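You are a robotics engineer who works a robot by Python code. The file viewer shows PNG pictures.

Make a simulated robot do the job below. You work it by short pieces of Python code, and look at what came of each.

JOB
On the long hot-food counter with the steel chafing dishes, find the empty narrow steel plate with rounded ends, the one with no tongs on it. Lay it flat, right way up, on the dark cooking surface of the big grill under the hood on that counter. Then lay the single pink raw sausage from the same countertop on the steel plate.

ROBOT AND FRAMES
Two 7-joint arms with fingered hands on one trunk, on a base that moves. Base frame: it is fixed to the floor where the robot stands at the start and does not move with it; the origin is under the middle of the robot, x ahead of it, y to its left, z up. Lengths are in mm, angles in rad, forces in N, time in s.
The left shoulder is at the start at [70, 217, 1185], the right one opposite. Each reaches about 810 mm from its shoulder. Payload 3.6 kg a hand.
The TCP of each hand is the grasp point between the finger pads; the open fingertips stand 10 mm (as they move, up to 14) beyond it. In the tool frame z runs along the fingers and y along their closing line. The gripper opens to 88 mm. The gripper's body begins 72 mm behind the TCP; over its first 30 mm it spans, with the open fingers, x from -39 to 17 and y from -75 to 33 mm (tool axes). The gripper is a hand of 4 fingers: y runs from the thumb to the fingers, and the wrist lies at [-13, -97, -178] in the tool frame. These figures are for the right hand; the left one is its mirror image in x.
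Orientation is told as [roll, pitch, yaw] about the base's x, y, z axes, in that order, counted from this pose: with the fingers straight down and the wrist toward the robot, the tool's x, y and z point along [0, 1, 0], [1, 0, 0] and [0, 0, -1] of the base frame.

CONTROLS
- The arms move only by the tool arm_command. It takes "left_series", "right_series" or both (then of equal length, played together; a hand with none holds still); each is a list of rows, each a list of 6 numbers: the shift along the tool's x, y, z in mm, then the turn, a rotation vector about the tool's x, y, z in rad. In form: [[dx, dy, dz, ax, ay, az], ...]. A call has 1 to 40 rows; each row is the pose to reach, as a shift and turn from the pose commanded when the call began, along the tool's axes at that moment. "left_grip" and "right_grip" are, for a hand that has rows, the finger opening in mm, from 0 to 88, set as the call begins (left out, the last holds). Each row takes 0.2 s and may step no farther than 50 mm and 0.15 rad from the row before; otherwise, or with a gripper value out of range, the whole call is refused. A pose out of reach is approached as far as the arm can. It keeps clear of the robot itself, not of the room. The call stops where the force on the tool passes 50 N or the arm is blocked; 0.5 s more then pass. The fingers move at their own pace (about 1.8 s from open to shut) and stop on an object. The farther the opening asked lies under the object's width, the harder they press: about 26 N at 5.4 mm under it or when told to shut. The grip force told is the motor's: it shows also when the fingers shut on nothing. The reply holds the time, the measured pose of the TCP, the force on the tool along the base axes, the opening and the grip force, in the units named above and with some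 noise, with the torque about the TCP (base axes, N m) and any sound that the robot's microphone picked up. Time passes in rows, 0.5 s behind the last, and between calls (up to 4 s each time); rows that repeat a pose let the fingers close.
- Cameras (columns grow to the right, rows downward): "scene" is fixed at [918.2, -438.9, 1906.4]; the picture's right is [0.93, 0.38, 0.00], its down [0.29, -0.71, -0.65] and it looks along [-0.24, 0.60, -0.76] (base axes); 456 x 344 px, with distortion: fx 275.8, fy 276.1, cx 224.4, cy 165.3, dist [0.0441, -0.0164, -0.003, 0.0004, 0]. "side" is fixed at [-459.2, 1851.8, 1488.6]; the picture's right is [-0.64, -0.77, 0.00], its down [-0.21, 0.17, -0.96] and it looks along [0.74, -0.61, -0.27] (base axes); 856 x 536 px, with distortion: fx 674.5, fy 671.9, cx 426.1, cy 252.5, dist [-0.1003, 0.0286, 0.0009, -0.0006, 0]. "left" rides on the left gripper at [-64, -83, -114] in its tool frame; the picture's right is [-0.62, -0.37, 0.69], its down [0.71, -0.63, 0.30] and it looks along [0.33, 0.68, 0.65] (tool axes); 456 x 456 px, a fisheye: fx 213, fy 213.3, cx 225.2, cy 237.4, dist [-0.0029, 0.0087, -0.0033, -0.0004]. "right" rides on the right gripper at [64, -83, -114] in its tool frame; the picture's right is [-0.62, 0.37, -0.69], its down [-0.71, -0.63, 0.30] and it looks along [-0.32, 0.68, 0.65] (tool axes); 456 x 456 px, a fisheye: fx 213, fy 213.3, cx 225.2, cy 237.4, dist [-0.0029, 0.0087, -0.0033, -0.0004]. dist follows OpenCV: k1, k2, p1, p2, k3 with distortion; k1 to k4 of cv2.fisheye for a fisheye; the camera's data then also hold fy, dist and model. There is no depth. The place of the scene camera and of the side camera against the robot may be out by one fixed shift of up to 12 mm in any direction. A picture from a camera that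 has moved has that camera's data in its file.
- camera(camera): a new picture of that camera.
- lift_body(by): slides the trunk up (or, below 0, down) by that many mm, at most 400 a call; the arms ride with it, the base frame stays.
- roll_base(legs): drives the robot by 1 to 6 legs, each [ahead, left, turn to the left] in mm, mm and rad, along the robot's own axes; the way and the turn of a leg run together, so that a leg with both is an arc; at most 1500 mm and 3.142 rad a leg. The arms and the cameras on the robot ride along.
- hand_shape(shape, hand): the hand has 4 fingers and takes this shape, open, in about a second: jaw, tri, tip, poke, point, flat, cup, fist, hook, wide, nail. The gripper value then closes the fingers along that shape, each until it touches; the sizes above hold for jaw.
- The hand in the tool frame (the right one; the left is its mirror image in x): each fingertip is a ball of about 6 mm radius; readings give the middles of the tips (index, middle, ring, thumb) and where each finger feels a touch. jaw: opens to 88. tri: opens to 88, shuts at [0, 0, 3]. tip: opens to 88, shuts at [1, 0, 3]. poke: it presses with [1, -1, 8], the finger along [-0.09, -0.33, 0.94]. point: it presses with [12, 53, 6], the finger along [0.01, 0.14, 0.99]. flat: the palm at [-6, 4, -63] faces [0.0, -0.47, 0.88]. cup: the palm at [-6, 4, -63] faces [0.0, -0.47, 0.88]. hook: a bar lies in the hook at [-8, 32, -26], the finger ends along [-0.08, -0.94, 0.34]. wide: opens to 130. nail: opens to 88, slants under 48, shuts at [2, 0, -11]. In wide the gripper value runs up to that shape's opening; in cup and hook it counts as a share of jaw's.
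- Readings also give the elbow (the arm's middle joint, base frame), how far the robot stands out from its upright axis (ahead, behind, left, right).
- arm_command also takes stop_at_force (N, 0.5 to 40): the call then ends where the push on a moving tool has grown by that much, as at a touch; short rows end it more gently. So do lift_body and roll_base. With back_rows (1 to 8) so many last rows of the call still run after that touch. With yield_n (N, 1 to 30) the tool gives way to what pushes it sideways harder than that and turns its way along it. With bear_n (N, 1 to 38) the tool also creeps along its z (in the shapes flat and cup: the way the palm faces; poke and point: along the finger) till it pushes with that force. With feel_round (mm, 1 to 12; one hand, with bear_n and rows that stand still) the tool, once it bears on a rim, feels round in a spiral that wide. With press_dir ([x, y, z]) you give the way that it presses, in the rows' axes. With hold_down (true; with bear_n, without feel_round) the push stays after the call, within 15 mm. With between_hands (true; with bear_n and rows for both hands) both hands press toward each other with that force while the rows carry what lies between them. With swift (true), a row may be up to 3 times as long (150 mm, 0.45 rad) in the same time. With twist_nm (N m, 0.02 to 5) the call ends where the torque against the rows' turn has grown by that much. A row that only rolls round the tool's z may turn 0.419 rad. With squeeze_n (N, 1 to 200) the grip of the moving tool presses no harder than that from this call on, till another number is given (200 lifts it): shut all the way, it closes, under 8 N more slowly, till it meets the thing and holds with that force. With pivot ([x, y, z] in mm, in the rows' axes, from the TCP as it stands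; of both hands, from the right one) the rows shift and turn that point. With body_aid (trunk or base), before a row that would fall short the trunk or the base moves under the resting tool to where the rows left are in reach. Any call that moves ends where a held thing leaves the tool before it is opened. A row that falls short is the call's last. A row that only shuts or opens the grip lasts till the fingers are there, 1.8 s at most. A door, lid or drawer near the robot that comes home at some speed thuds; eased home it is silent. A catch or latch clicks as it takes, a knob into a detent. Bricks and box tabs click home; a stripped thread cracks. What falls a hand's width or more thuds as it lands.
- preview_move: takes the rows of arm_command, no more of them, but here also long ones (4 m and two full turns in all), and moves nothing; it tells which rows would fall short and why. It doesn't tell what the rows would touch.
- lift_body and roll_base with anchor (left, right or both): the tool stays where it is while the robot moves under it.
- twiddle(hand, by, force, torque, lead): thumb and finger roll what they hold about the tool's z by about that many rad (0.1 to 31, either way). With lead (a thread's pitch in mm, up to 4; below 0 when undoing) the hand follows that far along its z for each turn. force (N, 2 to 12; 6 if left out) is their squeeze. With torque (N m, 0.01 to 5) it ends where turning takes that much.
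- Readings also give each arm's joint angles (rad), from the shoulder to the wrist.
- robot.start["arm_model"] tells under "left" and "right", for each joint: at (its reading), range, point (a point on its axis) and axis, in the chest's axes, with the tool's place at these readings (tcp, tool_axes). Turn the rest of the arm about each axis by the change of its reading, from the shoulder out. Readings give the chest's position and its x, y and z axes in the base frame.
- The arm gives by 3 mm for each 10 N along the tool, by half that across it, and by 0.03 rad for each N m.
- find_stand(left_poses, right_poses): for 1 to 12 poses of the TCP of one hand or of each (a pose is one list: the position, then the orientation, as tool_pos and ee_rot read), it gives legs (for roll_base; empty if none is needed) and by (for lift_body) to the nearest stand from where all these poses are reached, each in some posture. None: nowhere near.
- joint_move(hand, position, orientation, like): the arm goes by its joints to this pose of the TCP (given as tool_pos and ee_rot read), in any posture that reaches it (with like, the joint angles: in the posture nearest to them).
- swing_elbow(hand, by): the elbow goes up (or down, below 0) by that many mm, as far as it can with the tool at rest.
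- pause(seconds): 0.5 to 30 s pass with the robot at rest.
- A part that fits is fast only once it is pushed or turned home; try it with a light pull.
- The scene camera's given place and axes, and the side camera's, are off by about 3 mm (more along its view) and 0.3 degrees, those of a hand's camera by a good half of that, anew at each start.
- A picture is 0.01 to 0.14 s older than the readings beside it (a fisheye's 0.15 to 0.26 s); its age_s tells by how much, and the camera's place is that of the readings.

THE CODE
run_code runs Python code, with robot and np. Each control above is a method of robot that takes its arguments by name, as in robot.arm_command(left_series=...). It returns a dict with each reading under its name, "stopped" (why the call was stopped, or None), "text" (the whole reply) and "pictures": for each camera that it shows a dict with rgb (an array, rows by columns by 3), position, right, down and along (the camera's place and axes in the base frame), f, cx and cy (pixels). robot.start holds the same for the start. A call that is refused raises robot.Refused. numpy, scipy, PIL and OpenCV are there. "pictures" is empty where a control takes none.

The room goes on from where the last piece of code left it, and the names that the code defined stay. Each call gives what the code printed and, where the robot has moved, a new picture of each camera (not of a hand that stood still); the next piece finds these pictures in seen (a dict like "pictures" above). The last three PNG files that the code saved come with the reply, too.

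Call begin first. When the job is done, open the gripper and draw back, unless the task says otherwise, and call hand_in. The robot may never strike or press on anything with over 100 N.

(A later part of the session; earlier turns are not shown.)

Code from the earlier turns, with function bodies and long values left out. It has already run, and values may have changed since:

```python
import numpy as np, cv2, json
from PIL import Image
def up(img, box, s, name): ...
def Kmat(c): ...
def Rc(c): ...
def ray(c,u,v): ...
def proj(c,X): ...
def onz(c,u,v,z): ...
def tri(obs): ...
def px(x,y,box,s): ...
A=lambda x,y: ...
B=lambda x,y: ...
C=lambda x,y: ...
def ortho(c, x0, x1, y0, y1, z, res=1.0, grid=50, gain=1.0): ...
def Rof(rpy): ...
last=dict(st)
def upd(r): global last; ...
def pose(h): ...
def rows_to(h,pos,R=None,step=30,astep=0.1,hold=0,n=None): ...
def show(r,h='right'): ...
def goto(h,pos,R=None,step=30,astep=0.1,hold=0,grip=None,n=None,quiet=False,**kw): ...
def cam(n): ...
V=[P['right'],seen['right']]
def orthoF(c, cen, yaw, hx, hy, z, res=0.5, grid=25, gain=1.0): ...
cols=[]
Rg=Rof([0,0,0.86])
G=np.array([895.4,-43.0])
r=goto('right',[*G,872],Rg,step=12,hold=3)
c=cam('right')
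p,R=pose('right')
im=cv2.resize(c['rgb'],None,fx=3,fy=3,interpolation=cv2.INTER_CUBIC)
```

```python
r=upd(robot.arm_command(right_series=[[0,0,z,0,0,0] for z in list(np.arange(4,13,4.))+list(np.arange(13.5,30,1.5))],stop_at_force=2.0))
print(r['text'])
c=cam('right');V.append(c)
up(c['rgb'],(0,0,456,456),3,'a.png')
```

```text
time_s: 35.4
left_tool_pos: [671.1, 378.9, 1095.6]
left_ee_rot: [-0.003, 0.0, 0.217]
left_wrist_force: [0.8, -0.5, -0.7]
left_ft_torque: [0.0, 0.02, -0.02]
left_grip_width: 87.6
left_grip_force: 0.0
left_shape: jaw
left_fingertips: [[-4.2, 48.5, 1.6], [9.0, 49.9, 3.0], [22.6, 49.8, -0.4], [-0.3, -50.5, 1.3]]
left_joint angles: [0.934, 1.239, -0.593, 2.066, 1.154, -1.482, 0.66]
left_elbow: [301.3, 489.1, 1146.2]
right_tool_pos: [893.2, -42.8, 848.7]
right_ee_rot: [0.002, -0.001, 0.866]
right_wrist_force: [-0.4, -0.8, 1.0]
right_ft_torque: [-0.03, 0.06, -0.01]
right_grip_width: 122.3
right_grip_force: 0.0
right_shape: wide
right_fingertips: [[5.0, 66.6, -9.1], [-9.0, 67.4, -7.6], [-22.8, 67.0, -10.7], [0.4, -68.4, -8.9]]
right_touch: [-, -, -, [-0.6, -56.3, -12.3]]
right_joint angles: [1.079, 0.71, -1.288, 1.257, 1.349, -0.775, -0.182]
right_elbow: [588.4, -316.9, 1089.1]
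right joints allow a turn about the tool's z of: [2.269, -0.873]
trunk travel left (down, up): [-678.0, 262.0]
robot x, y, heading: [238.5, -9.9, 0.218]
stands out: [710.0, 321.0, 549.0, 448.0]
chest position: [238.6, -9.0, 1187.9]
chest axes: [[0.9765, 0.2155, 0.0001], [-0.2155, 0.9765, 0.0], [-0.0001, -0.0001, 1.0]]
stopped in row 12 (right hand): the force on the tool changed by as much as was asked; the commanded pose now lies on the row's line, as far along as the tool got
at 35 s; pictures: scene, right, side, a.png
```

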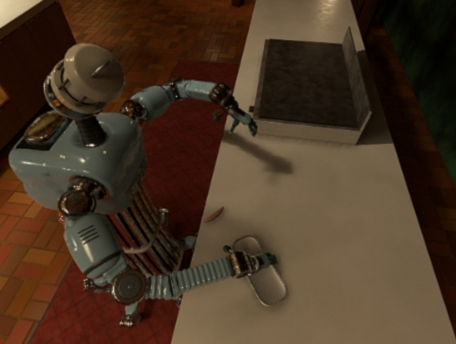

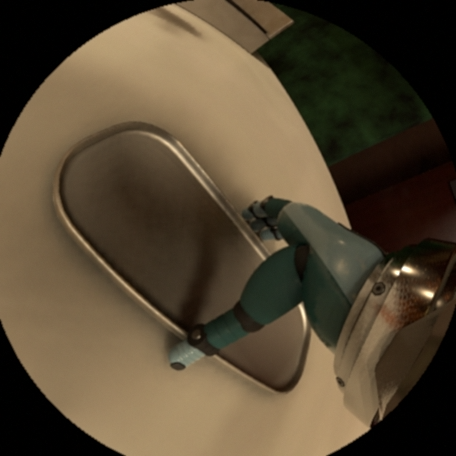

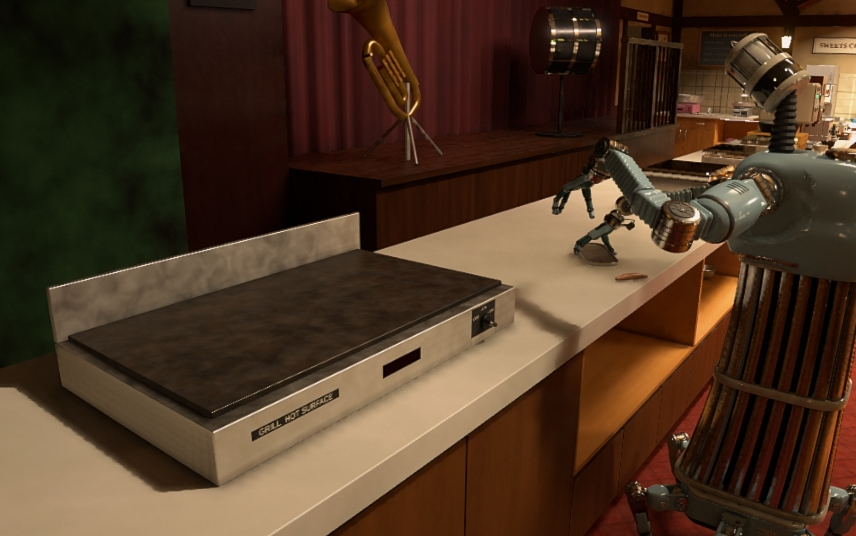

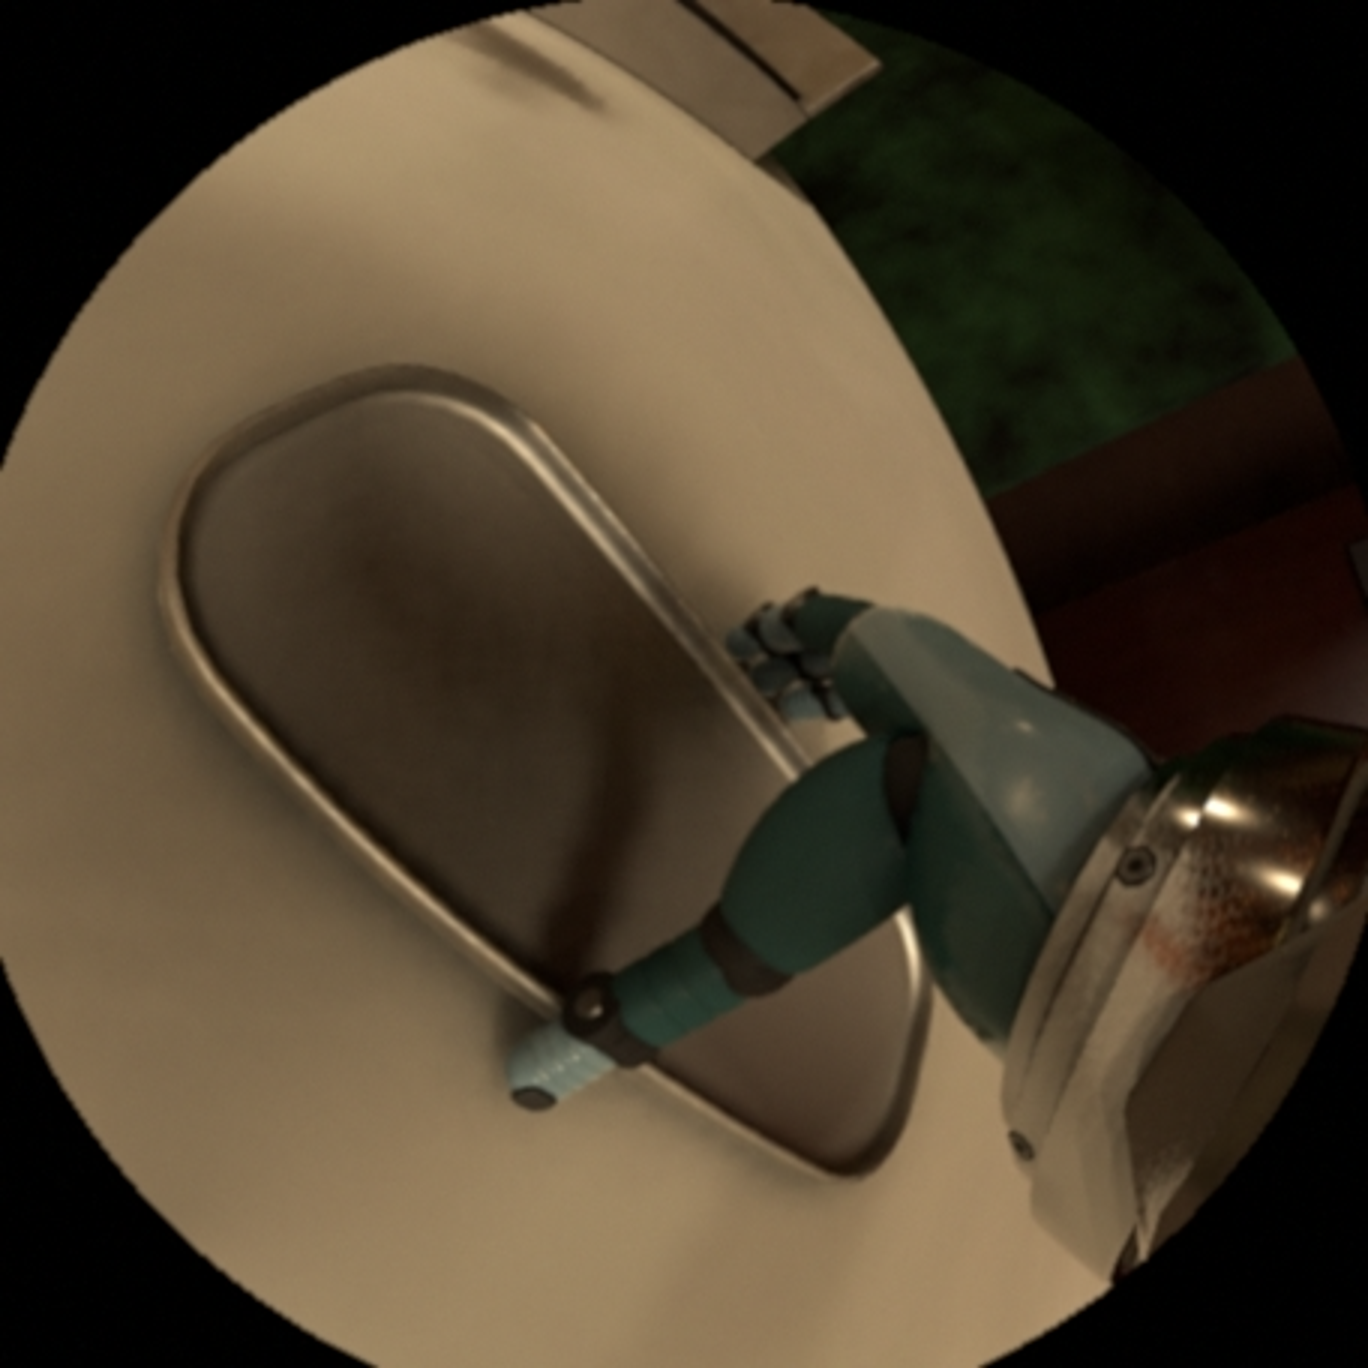

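```python
def fing(r,h='right'):
    print('   tips',r[h+'_fingertips'],'touch',r.get(h+'_touch'),'meanF',r.get(h+'_mean force'))
def brief(r,h='right'):
    print('t',r['time_s'],'stop',r['stopped'],'pos',r[h+'_tool_pos'],r[h+'_ee_rot'],'F',r[h+'_wrist_force'],'T',r[h+'_ft_torque'],'w',r[h+'_grip_width'],'gf',r[h+'_grip_force']); fing(r,h)
    for k in r:
        if 'sound' in k or 'reach' in k or 'heard' in k: print('   !!',k,r[k])
r=upd(robot.arm_command(right_series=[[0,-2,-4,0,0,0]]*3)); brief(r)
for g in (116,111,106):
    r=upd(robot.arm_command(right_series=[[0]*6]*4,right_grip=g,squeeze_n=12)); brief(r)
c=cam('right')
up(c['rgb'],(0,0,456,456),3,'a.png')
up(np.clip(cam('side')['rgb']*1.4,0,255).astype(np.uint8),(550,190,660,290),10,'b.png')
```

```text
t 36.0 stop None pos [891.3, -42.9, 852.5] [0.002, -0.003, 0.866] F [0.2, -0.3, -0.1] T [-0.02, 0.0, -0.01] w 122.5 gf 0.0
   tips [[5.0, 66.6, -9.1], [-9.0, 67.4, -7.6], [-22.8, 67.0, -10.7], [0.4, -68.4, -8.9]] touch None meanF [0.27, -0.26, 0.58]
t 37.9 stop None pos [891.4, -43.0, 854.7] [0.002, -0.004, 0.866] F [1.4, 1.5, 0.8] T [0.04, -0.03, 0.0] w 112.0 gf 1.4
   tips [[5.3, 62.1, -6.5], [-9.3, 61.8, -4.2], [-22.7, 60.4, -6.1], [-0.9, -61.6, -5.3]] touch [[5.3, 56.2, -8.3], None, [-23.5, 56.2, -7.3], [-1.1, -53.8, -8.3]] meanF [0.02, -0.01, 0.58]
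t 39.4 stop None pos [891.2, -43.2, 854.5] [0.002, -0.003, 0.866] F [1.1, 0.8, 0.9] T [0.07, 0.0, -0.04] w 110.7 gf 1.8
   tips [[4.9, 61.4, -4.9], [-9.2, 61.1, -3.1], [-22.7, 60.4, -6.1], [-0.9, -61.6, -5.3]] touch [[5.2, 55.9, -8.4], [-9.6, 56.0, -3.6], [-23.4, 55.9, -7.4], [-1.4, -54.4, -8.7]] meanF [0.28, 0.27, 1.08]
t 40.6 stop None pos [891.1, -43.4, 855.2] [0.002, -0.001, 0.866] F [0.2, 0.3, 2.5] T [-0.03, 0.06, 0.04] w 109.5 gf 11.8
   tips [[5.1, 61.3, -5.0], [-8.8, 59.6, -2.4], [-23.1, 60.5, -6.5], [-0.4, -58.5, -4.5]] touch [[4.4, 55.8, -8.2], [-8.8, 55.9, -1.4], [-23.0, 56.1, -6.9], [-0.1, -54.1, -8.4]] meanF [0.28, 0.09, 1.93]
at 41 s; pictures: scene, right, side, a.png, b.png
```

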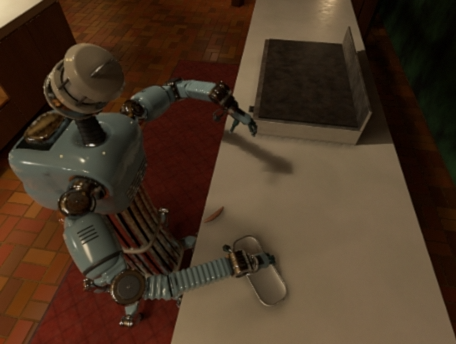

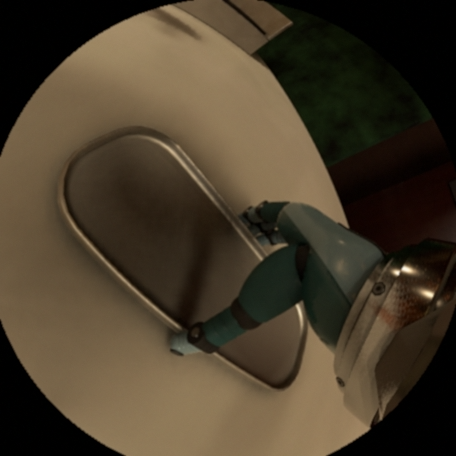

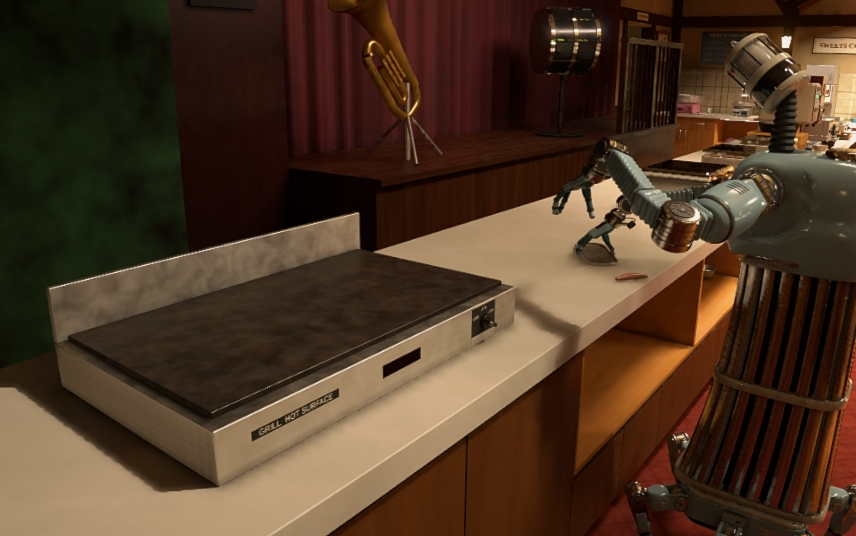

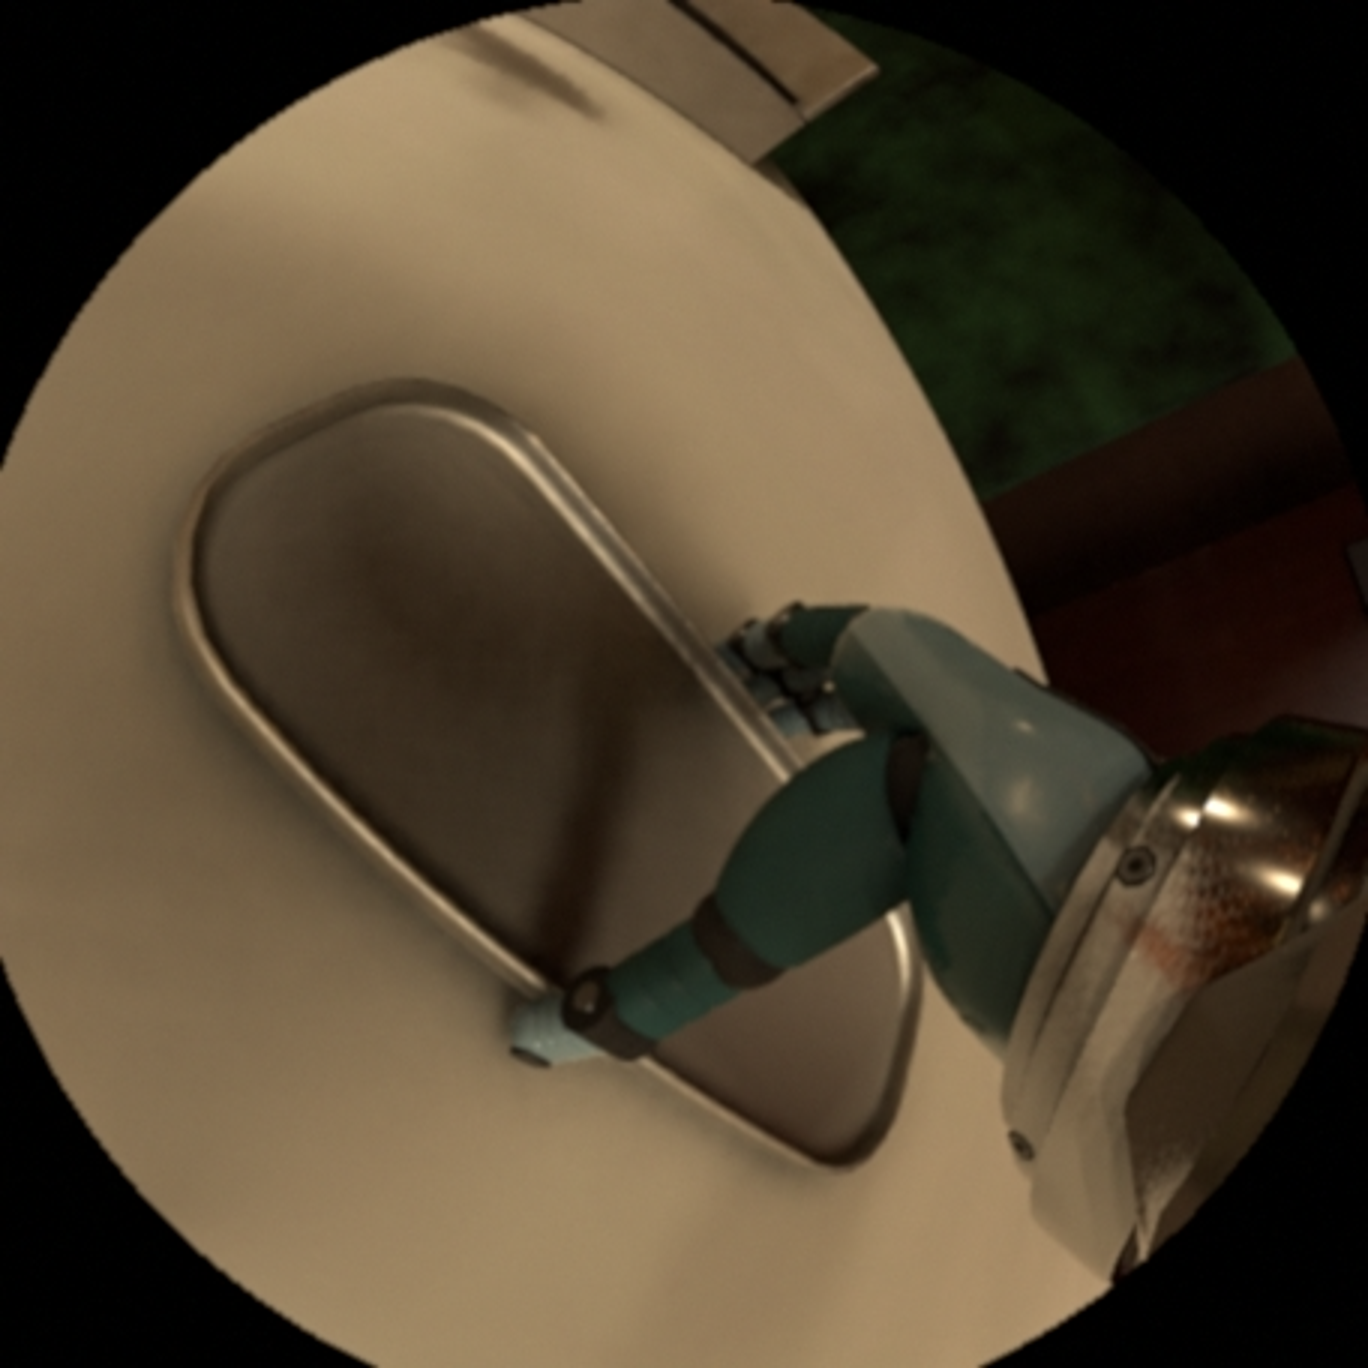

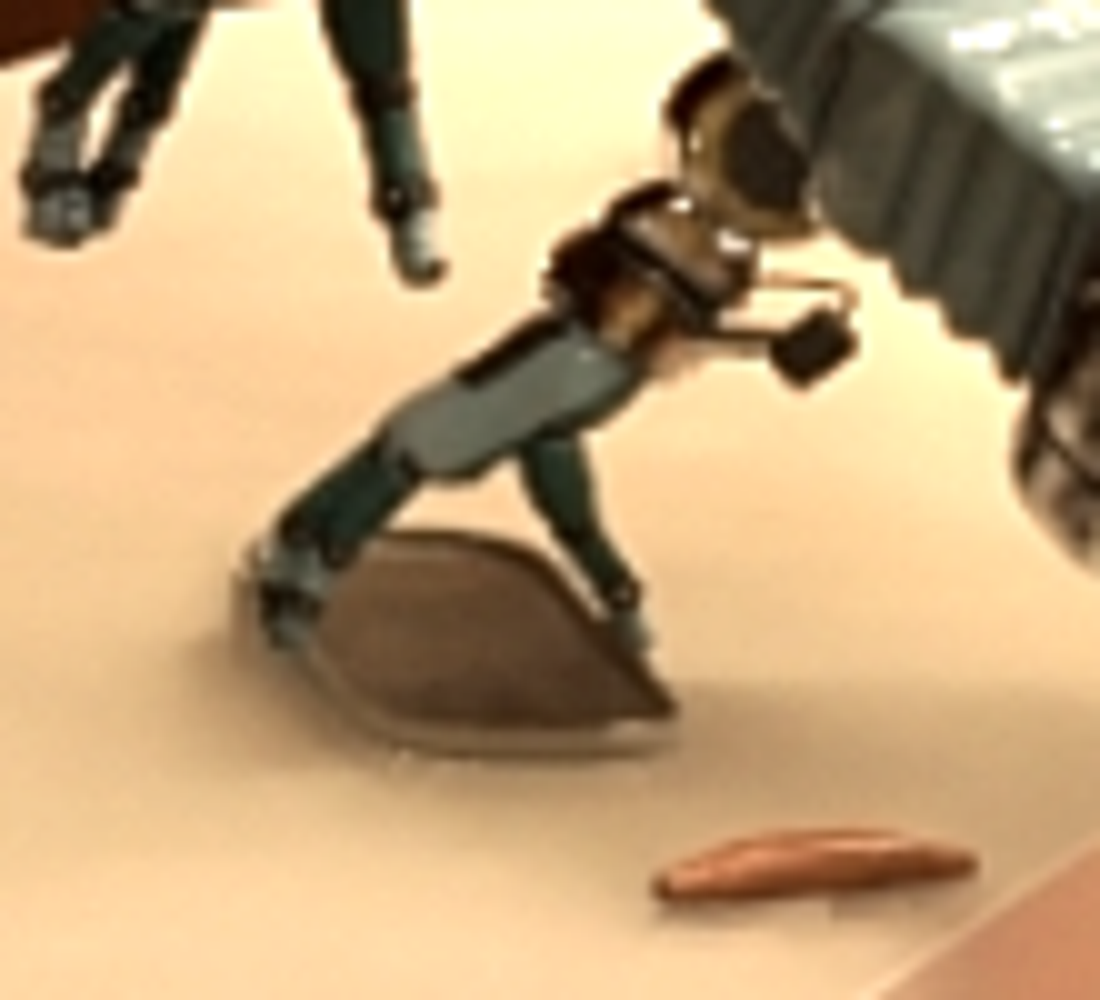

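```python
r=upd(robot.arm_command(right_series=[[0]*6]*5,right_grip=98,squeeze_n=18)); brief(r)
r=upd(robot.arm_command(right_series=[[0,0,-z,0,0,0] for z in (2,4,6,9,12,12,12,12)])); brief(r)
r=upd(robot.pause(seconds=2)); brief(r)
c=cam('right'); H0=c
up(c['rgb'],(0,0,456,456),3,'a.png')
up(np.clip(cam('side')['rgb']*1.2,0,255).astype(np.uint8),(550,190,660,290),10,'b.png')
```

```text
t 41.8 stop None pos [891.2, -43.4, 855.2] [0.004, -0.001, 0.867] F [0.7, 0.1, 3.1] T [-0.06, 0.04, 0.08] w 110.1 gf 17.3
   tips [[5.3, 59.8, -4.9], [-8.8, 59.6, -2.4], [-22.4, 60.1, -4.6], [-0.4, -58.5, -4.5]] touch [[5.5, 55.4, -8.1], [-8.5, 55.9, -2.2], [-23.5, 56.2, -6.5], [-0.6, -54.4, -7.7]] meanF [0.6, 0.01, 2.28]
t 43.6 stop None pos [894.5, -43.2, 864.8] [0.004, -0.001, 0.866] F [-0.1, -0.1, -1.3] T [0.05, -0.01, 0.0] w 109.8 gf 18.1
   tips [[5.3, 59.8, -4.9], [-9.1, 58.9, -2.3], [-22.9, 58.1, -4.9], [-0.4, -58.5, -4.5]] touch [[5.1, 56.4, -7.0], [-9.0, 56.1, -2.5], [-22.9, 56.0, -6.2], [0.2, -54.9, -6.5]] meanF [0.2, -0.01, -1.09]
t 45.6 stop None pos [894.4, -43.1, 864.8] [0.004, -0.001, 0.866] F [0.3, -0.5, -0.3] T [0.0, 0.03, 0.02] w 108.0 gf 18.0
   tips [[4.8, 60.0, -4.3], [-10.0, 59.0, -2.2], [-22.9, 58.1, -4.9], [-0.4, -58.5, -4.5]] touch [[5.3, 56.3, -6.7], [-10.2, 55.1, -1.4], [-22.6, 55.6, -5.7], [0.5, -53.6, -7.5]] meanF [0.09, 0.12, -1.28]
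at 46 s; pictures: scene, right, side, a.png, b.png
```

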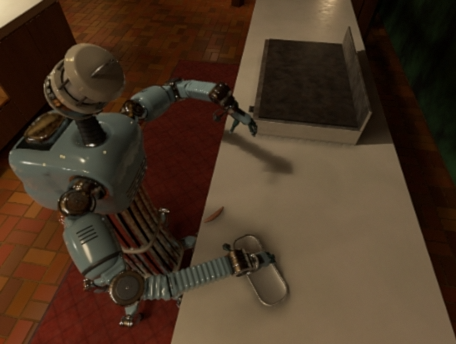

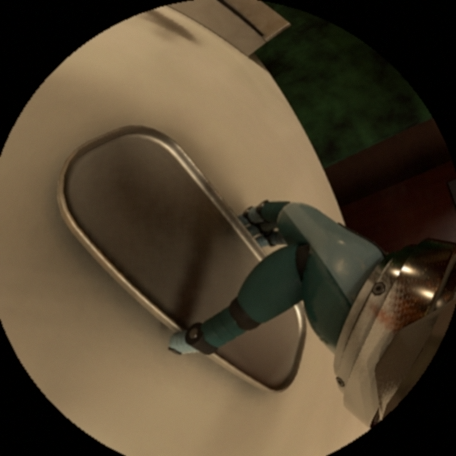

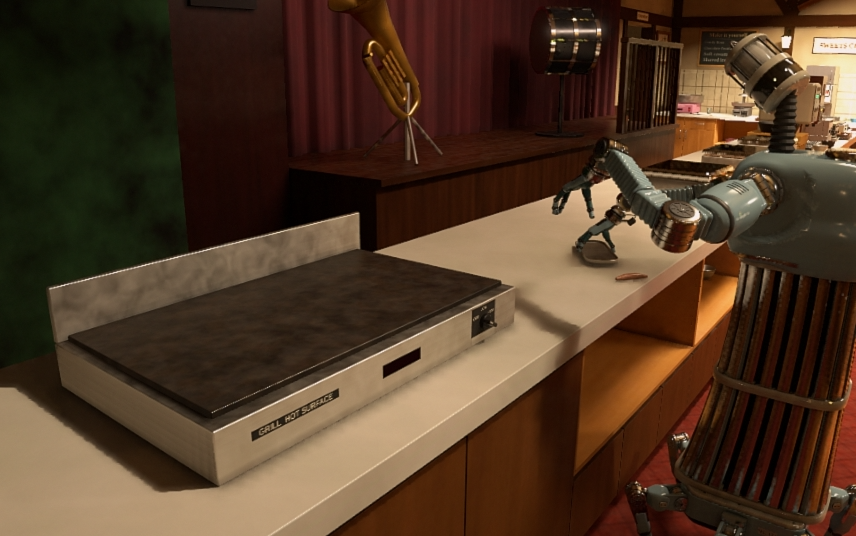

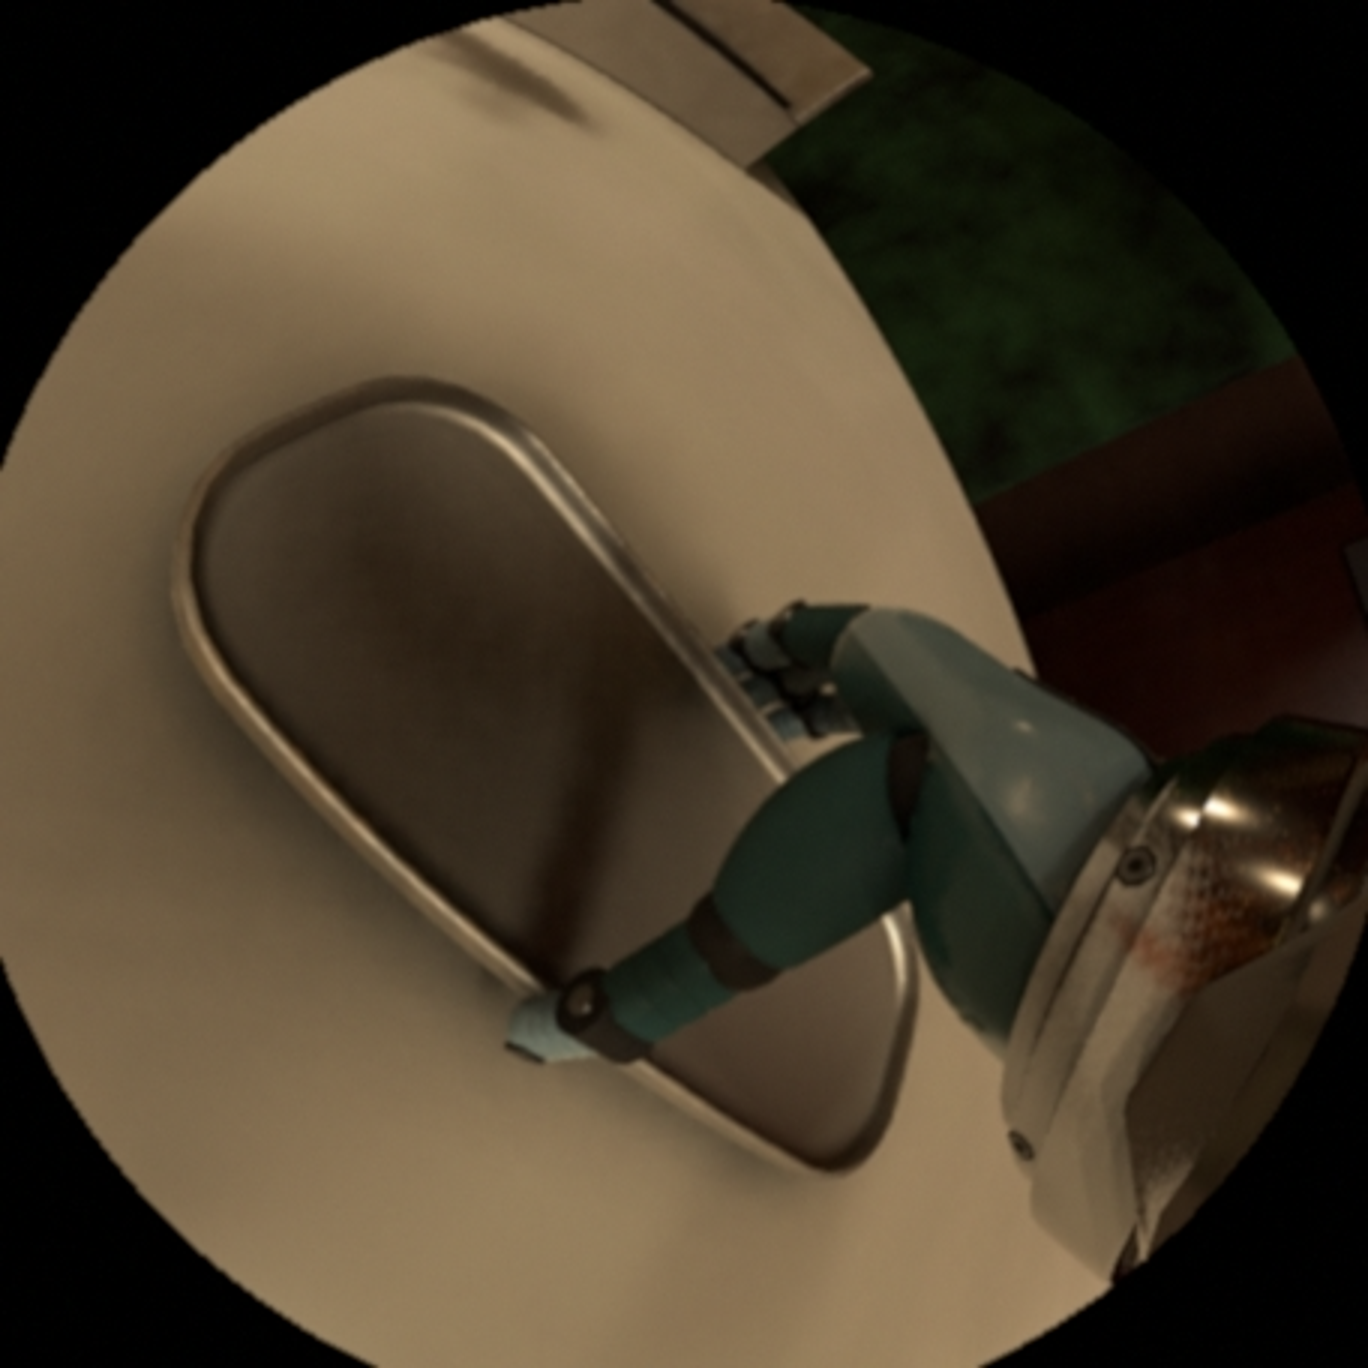

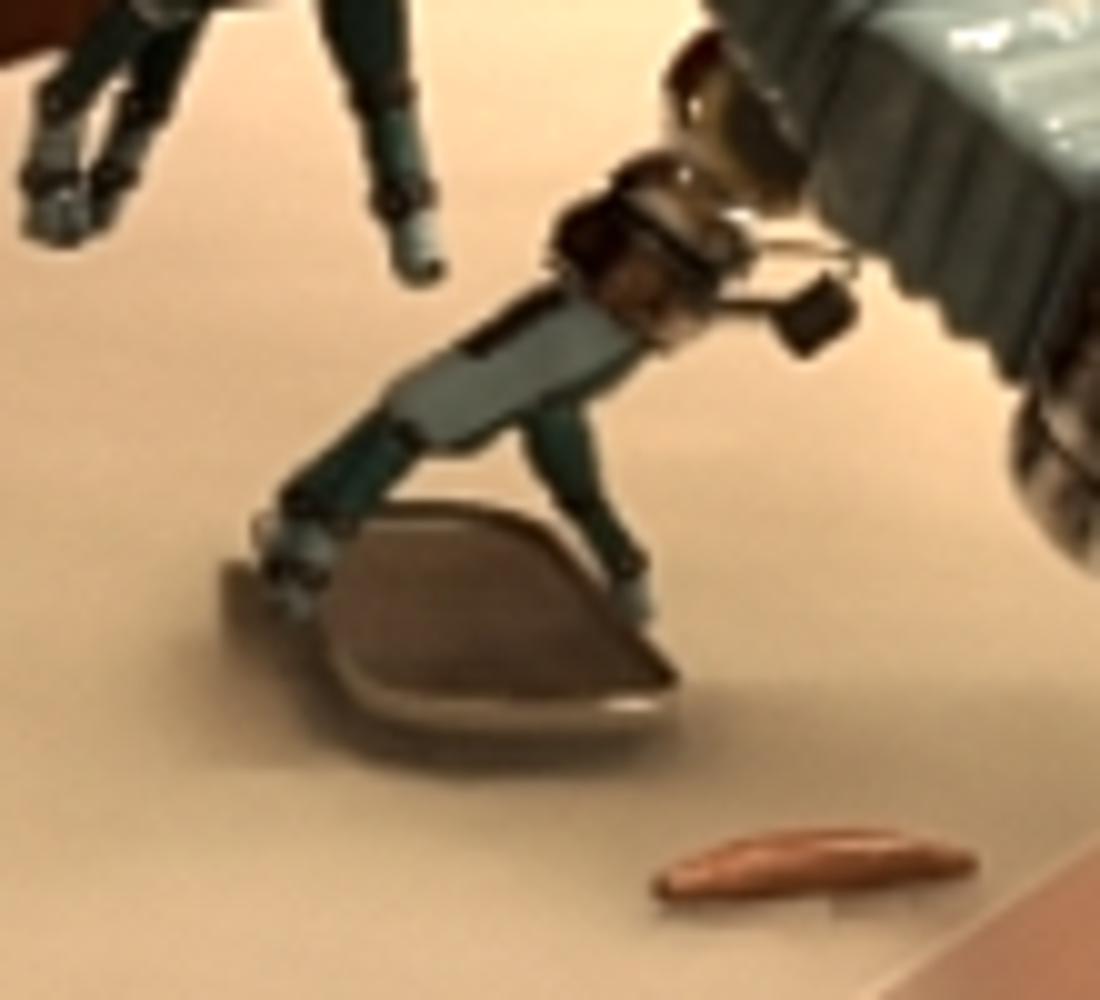

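```python
r=upd(robot.pause(seconds=12)); brief(r)
c=cam('right')
def cmpimg(a,b,name):
    ga=cv2.cvtColor(a['rgb'],cv2.COLOR_RGB2GRAY); gb=cv2.cvtColor(b['rgb'],cv2.COLOR_RGB2GRAY)
    im=np.dstack([ga,gb,gb]); im=np.clip(im*1.4,0,255).astype(np.uint8)
    up(im,(30,100,350,420),4,name)
cmpimg(H0,c,'a.png')
```

```text
t 57.6 stop None pos [894.4, -43.2, 864.7] [0.004, -0.001, 0.866] F [-0.3, 0.2, -0.9] T [0.0, 0.03, -0.01] w 107.7 gf 18.0
   tips [[4.7, 59.7, -5.4], [-9.8, 58.4, -1.1], [-22.9, 58.1, -4.9], [-0.3, -58.8, -2.8]] touch [[4.9, 55.6, -6.2], [-9.2, 56.7, -0.3], [-22.3, 54.9, -5.4], [0.2, -54.2, -5.7]] meanF [-0.01, -0.07, -1.38]
at 58 s; pictures: scene, side, a.png
```

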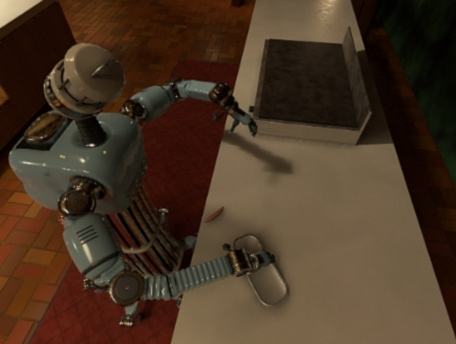

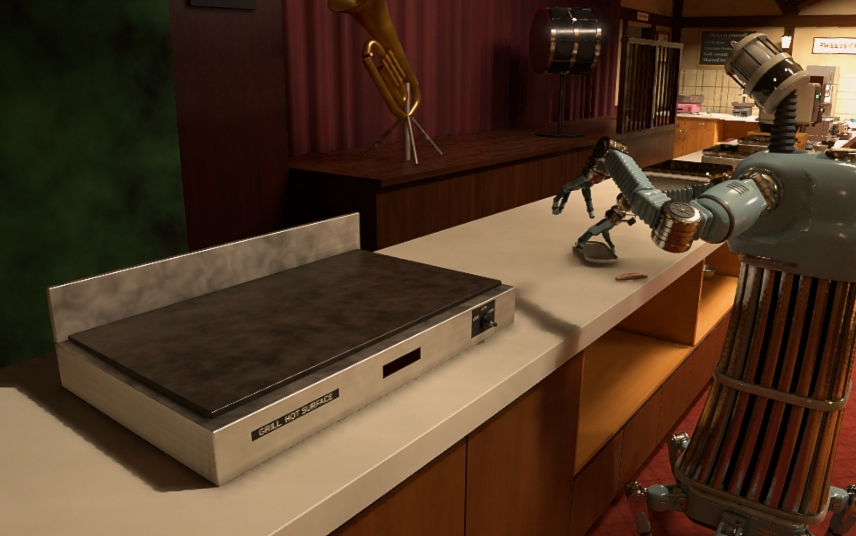

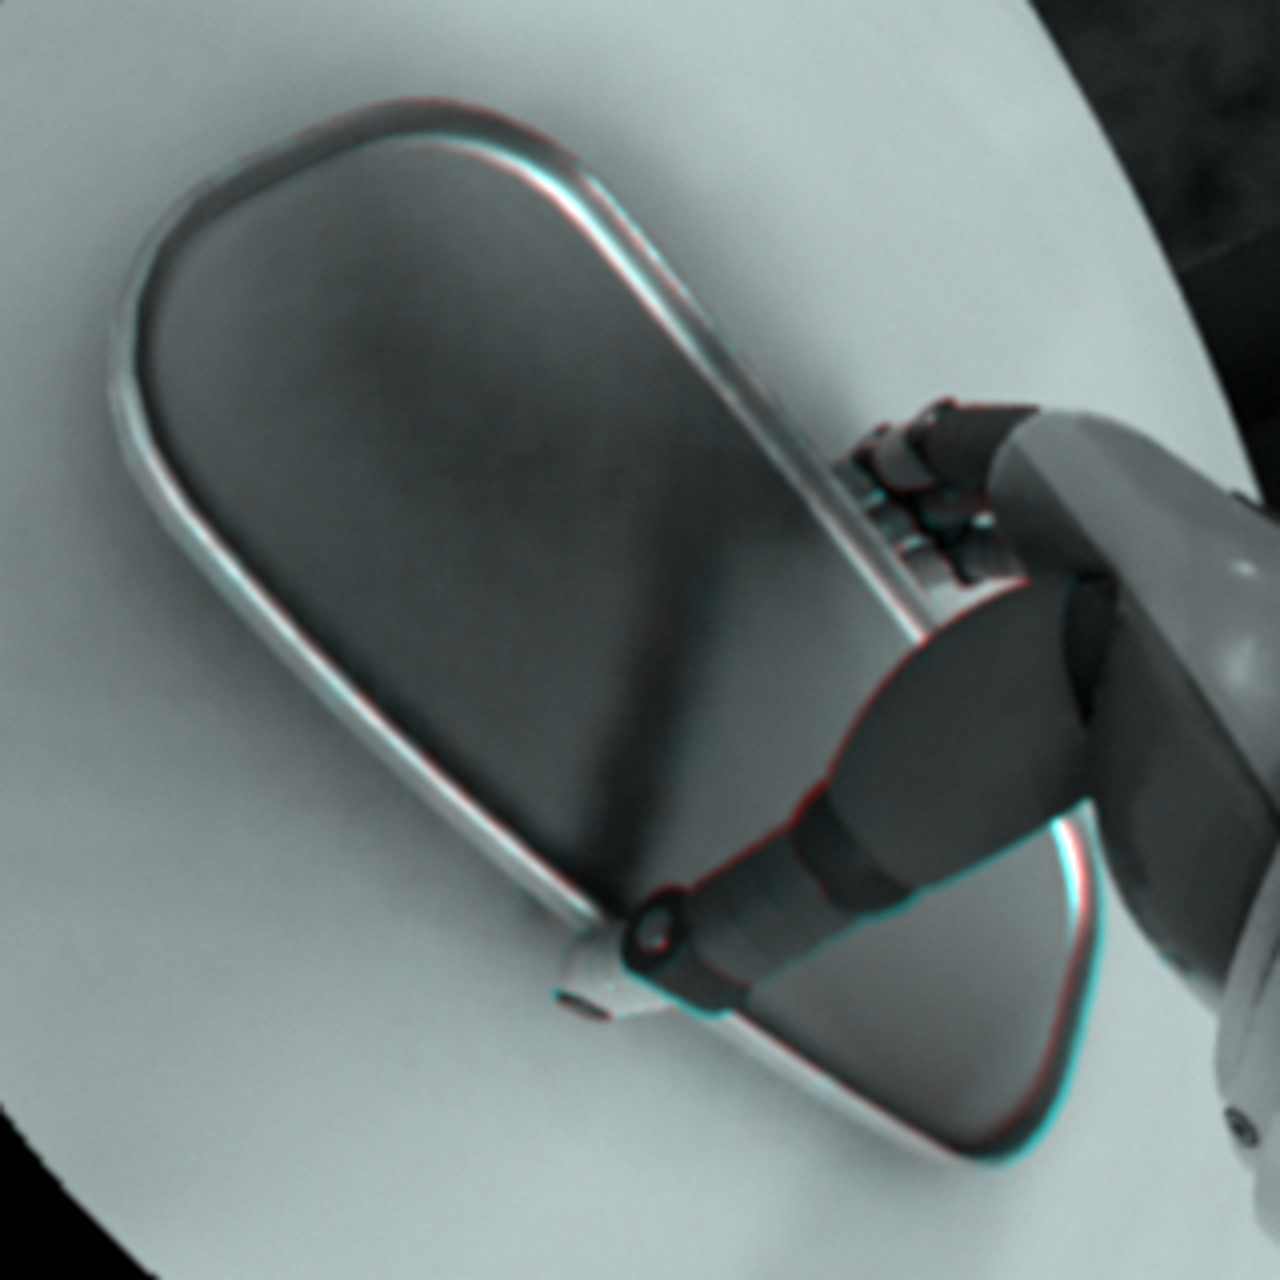

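```python
H1=c
TH=0.214
U=np.array([np.cos(TH),np.sin(TH),0]); W=np.array([-np.sin(TH),np.cos(TH),0])
def uv(u,v,z): return U*u+W*v+np.array([0,0,z])
def touv(p): p=np.array(p,float); return np.array([p@U,p@W,p[2]]).round(1)
print(touv(last['right_tool_pos']))
Rc0=Rof([0,0,TH])
rows=rows_to('right',uv(925,-232,885),Rc0,n=14,hold=1)
pv=robot.preview_move(right_series=rows); print(pv['text'])
if 'short' not in pv['text']:
    r=upd(robot.arm_command(right_series=rows)); brief(r)
    c=cam('right'); cmpimg(H1,c,'a.png'); H2=c
```

```text
[ 864.8 -232.2  864.7]
every row is in reach
right fingertips at the last pose, as now bent (base frame): [[1010.0, -14.0, 890.0], [1012.0, -28.0, 886.0], [1014.0, -41.0, 891.0], [894.0, -43.0, 888.0]]
t 61.0 stop None pos [952.7, -31.8, 886.6] [0.002, 0.003, 0.214] F [0.8, -0.5, -2.0] T [0.03, 0.0, 0.03] w 107.7 gf 18.3
   tips [[4.7, 59.7, -5.4], [-9.8, 58.4, -1.1], [-22.9, 58.1, -4.9], [-0.3, -58.8, -2.8]] touch [[4.8, 55.7, -6.1], [-8.4, 56.3, -0.9], [-22.5, 55.3, -4.8], [-0.4, -54.1, -5.8]] meanF None
at 61 s; pictures: scene, right, side, a.png
```

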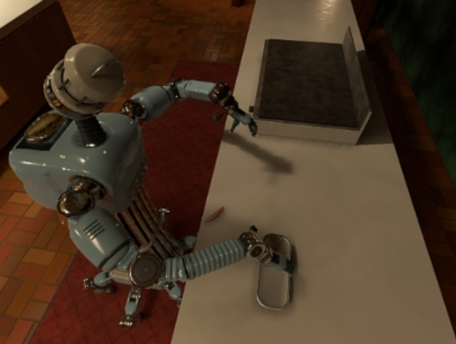

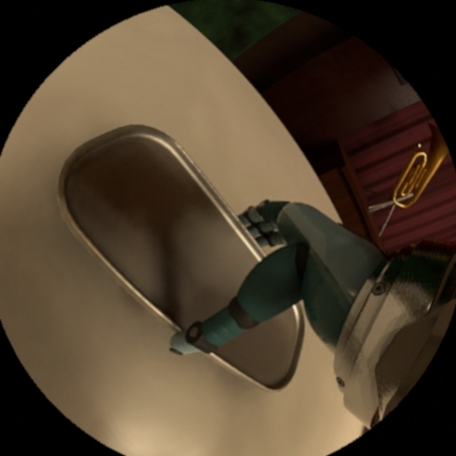

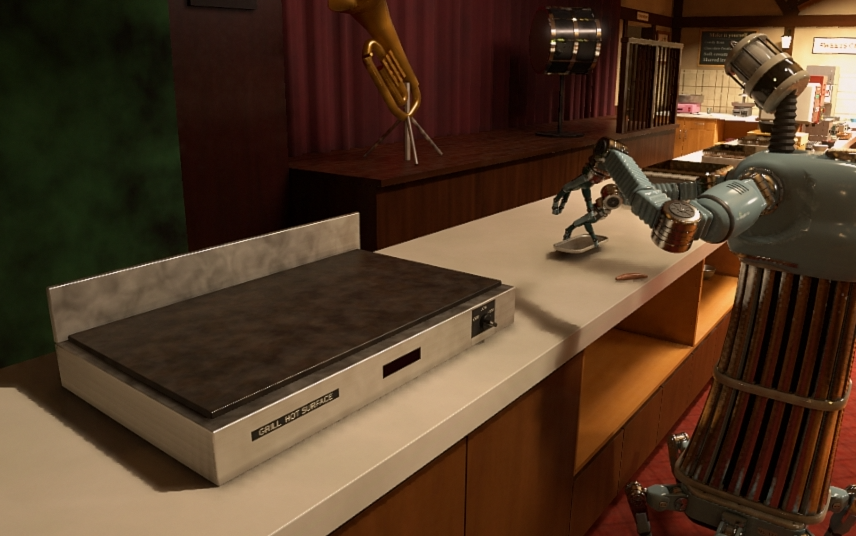

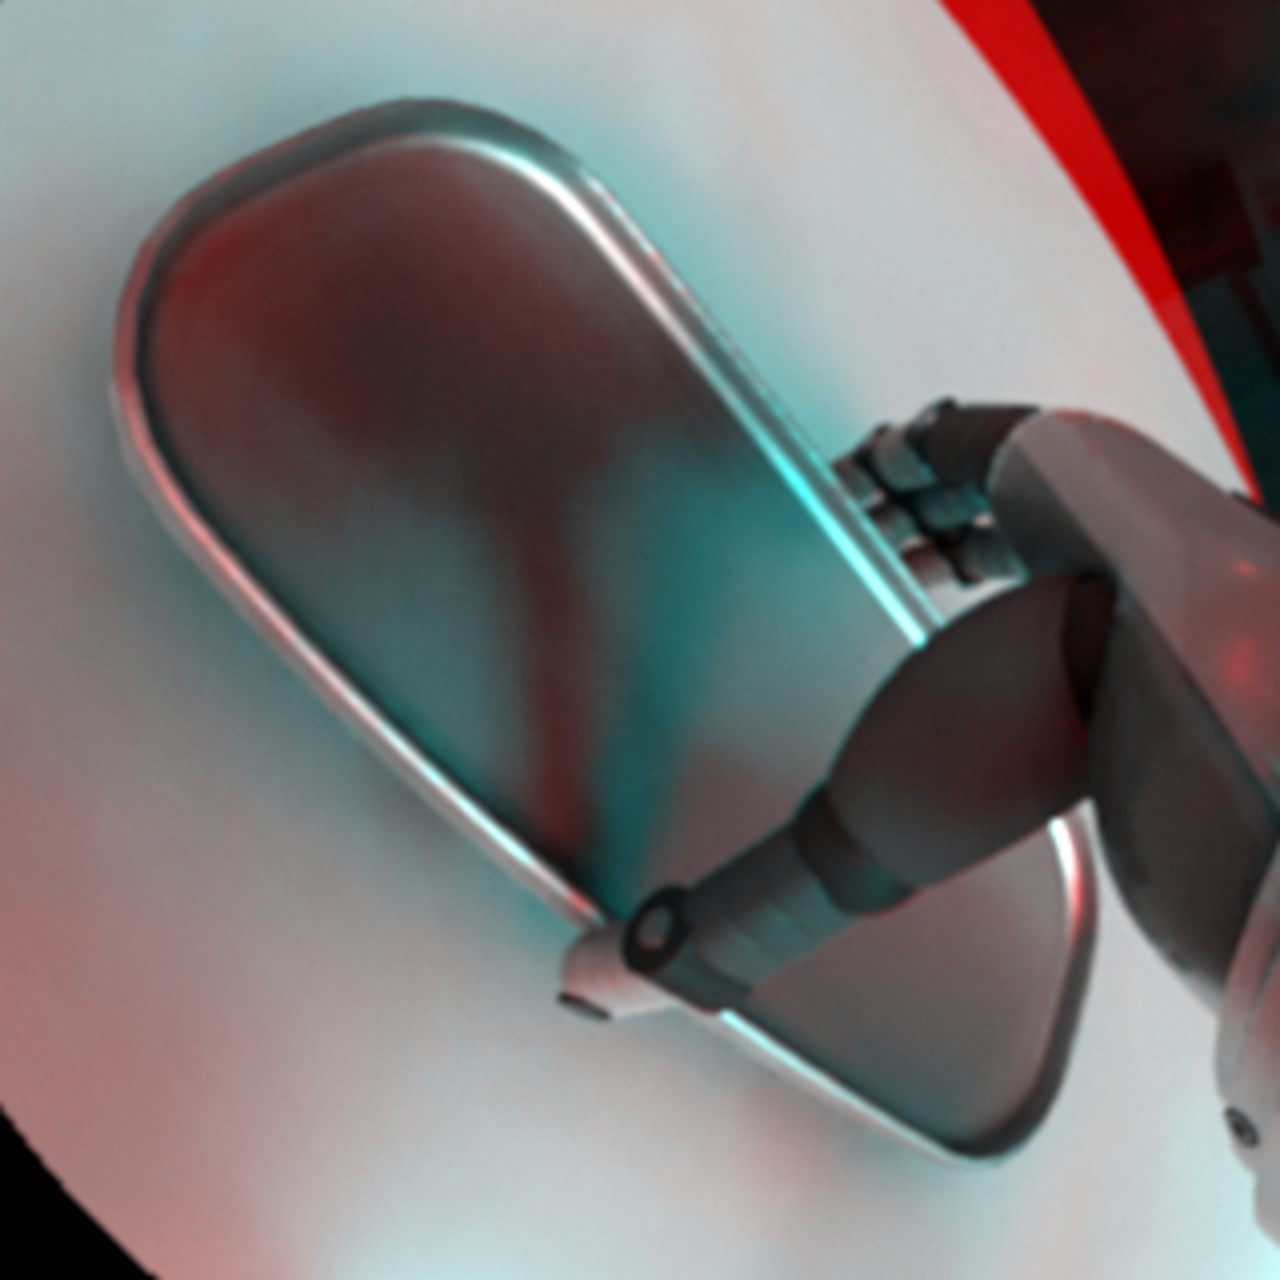

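```python
r=upd(robot.roll_base(legs=[[0,450,0]])); brief(r); print(r['robot x, y, heading'],touv(r['right_tool_pos']))
if r['stopped'] is None and r['right_grip_force']>10:
    r=upd(robot.lift_body(by=125)); brief(r)
c=cam('right'); cmpimg(H2,c,'a.png'); H3=c
```

```text
t 67.9 stop None pos [855.4, 413.2, 884.6] [-0.001, 0.002, 0.211] F [-0.3, -0.4, -2.3] T [-0.02, 0.02, 0.0] w 107.7 gf 18.0
   tips [[5.5, 59.7, -4.4], [-9.8, 58.4, -1.1], [-22.9, 58.1, -4.9], [0.4, -58.7, -3.9]] touch [[4.9, 55.3, -6.6], [-9.5, 55.2, -1.5], [-22.8, 55.5, -5.5], [0.8, -54.2, -6.4]] meanF None
[140.4, 429.6, 0.222] [923.6 222.1 884.6]
t 70.0 stop None pos [855.3, 411.7, 1009.6] [-0.001, 0.002, 0.213] F [0.1, 0.5, -2.6] T [0.01, -0.05, -0.02] w 107.7 gf 18.1
   tips [[5.5, 59.7, -4.4], [-9.8, 58.4, -1.1], [-22.9, 58.1, -4.9], [0.4, -58.7, -3.9]] touch [[4.5, 55.1, -6.4], [-10.5, 55.0, -1.1], [-23.4, 55.3, -5.2], [0.2, -54.9, -7.4]] meanF None
at 70 s; pictures: scene, right, left, side, a.png
```

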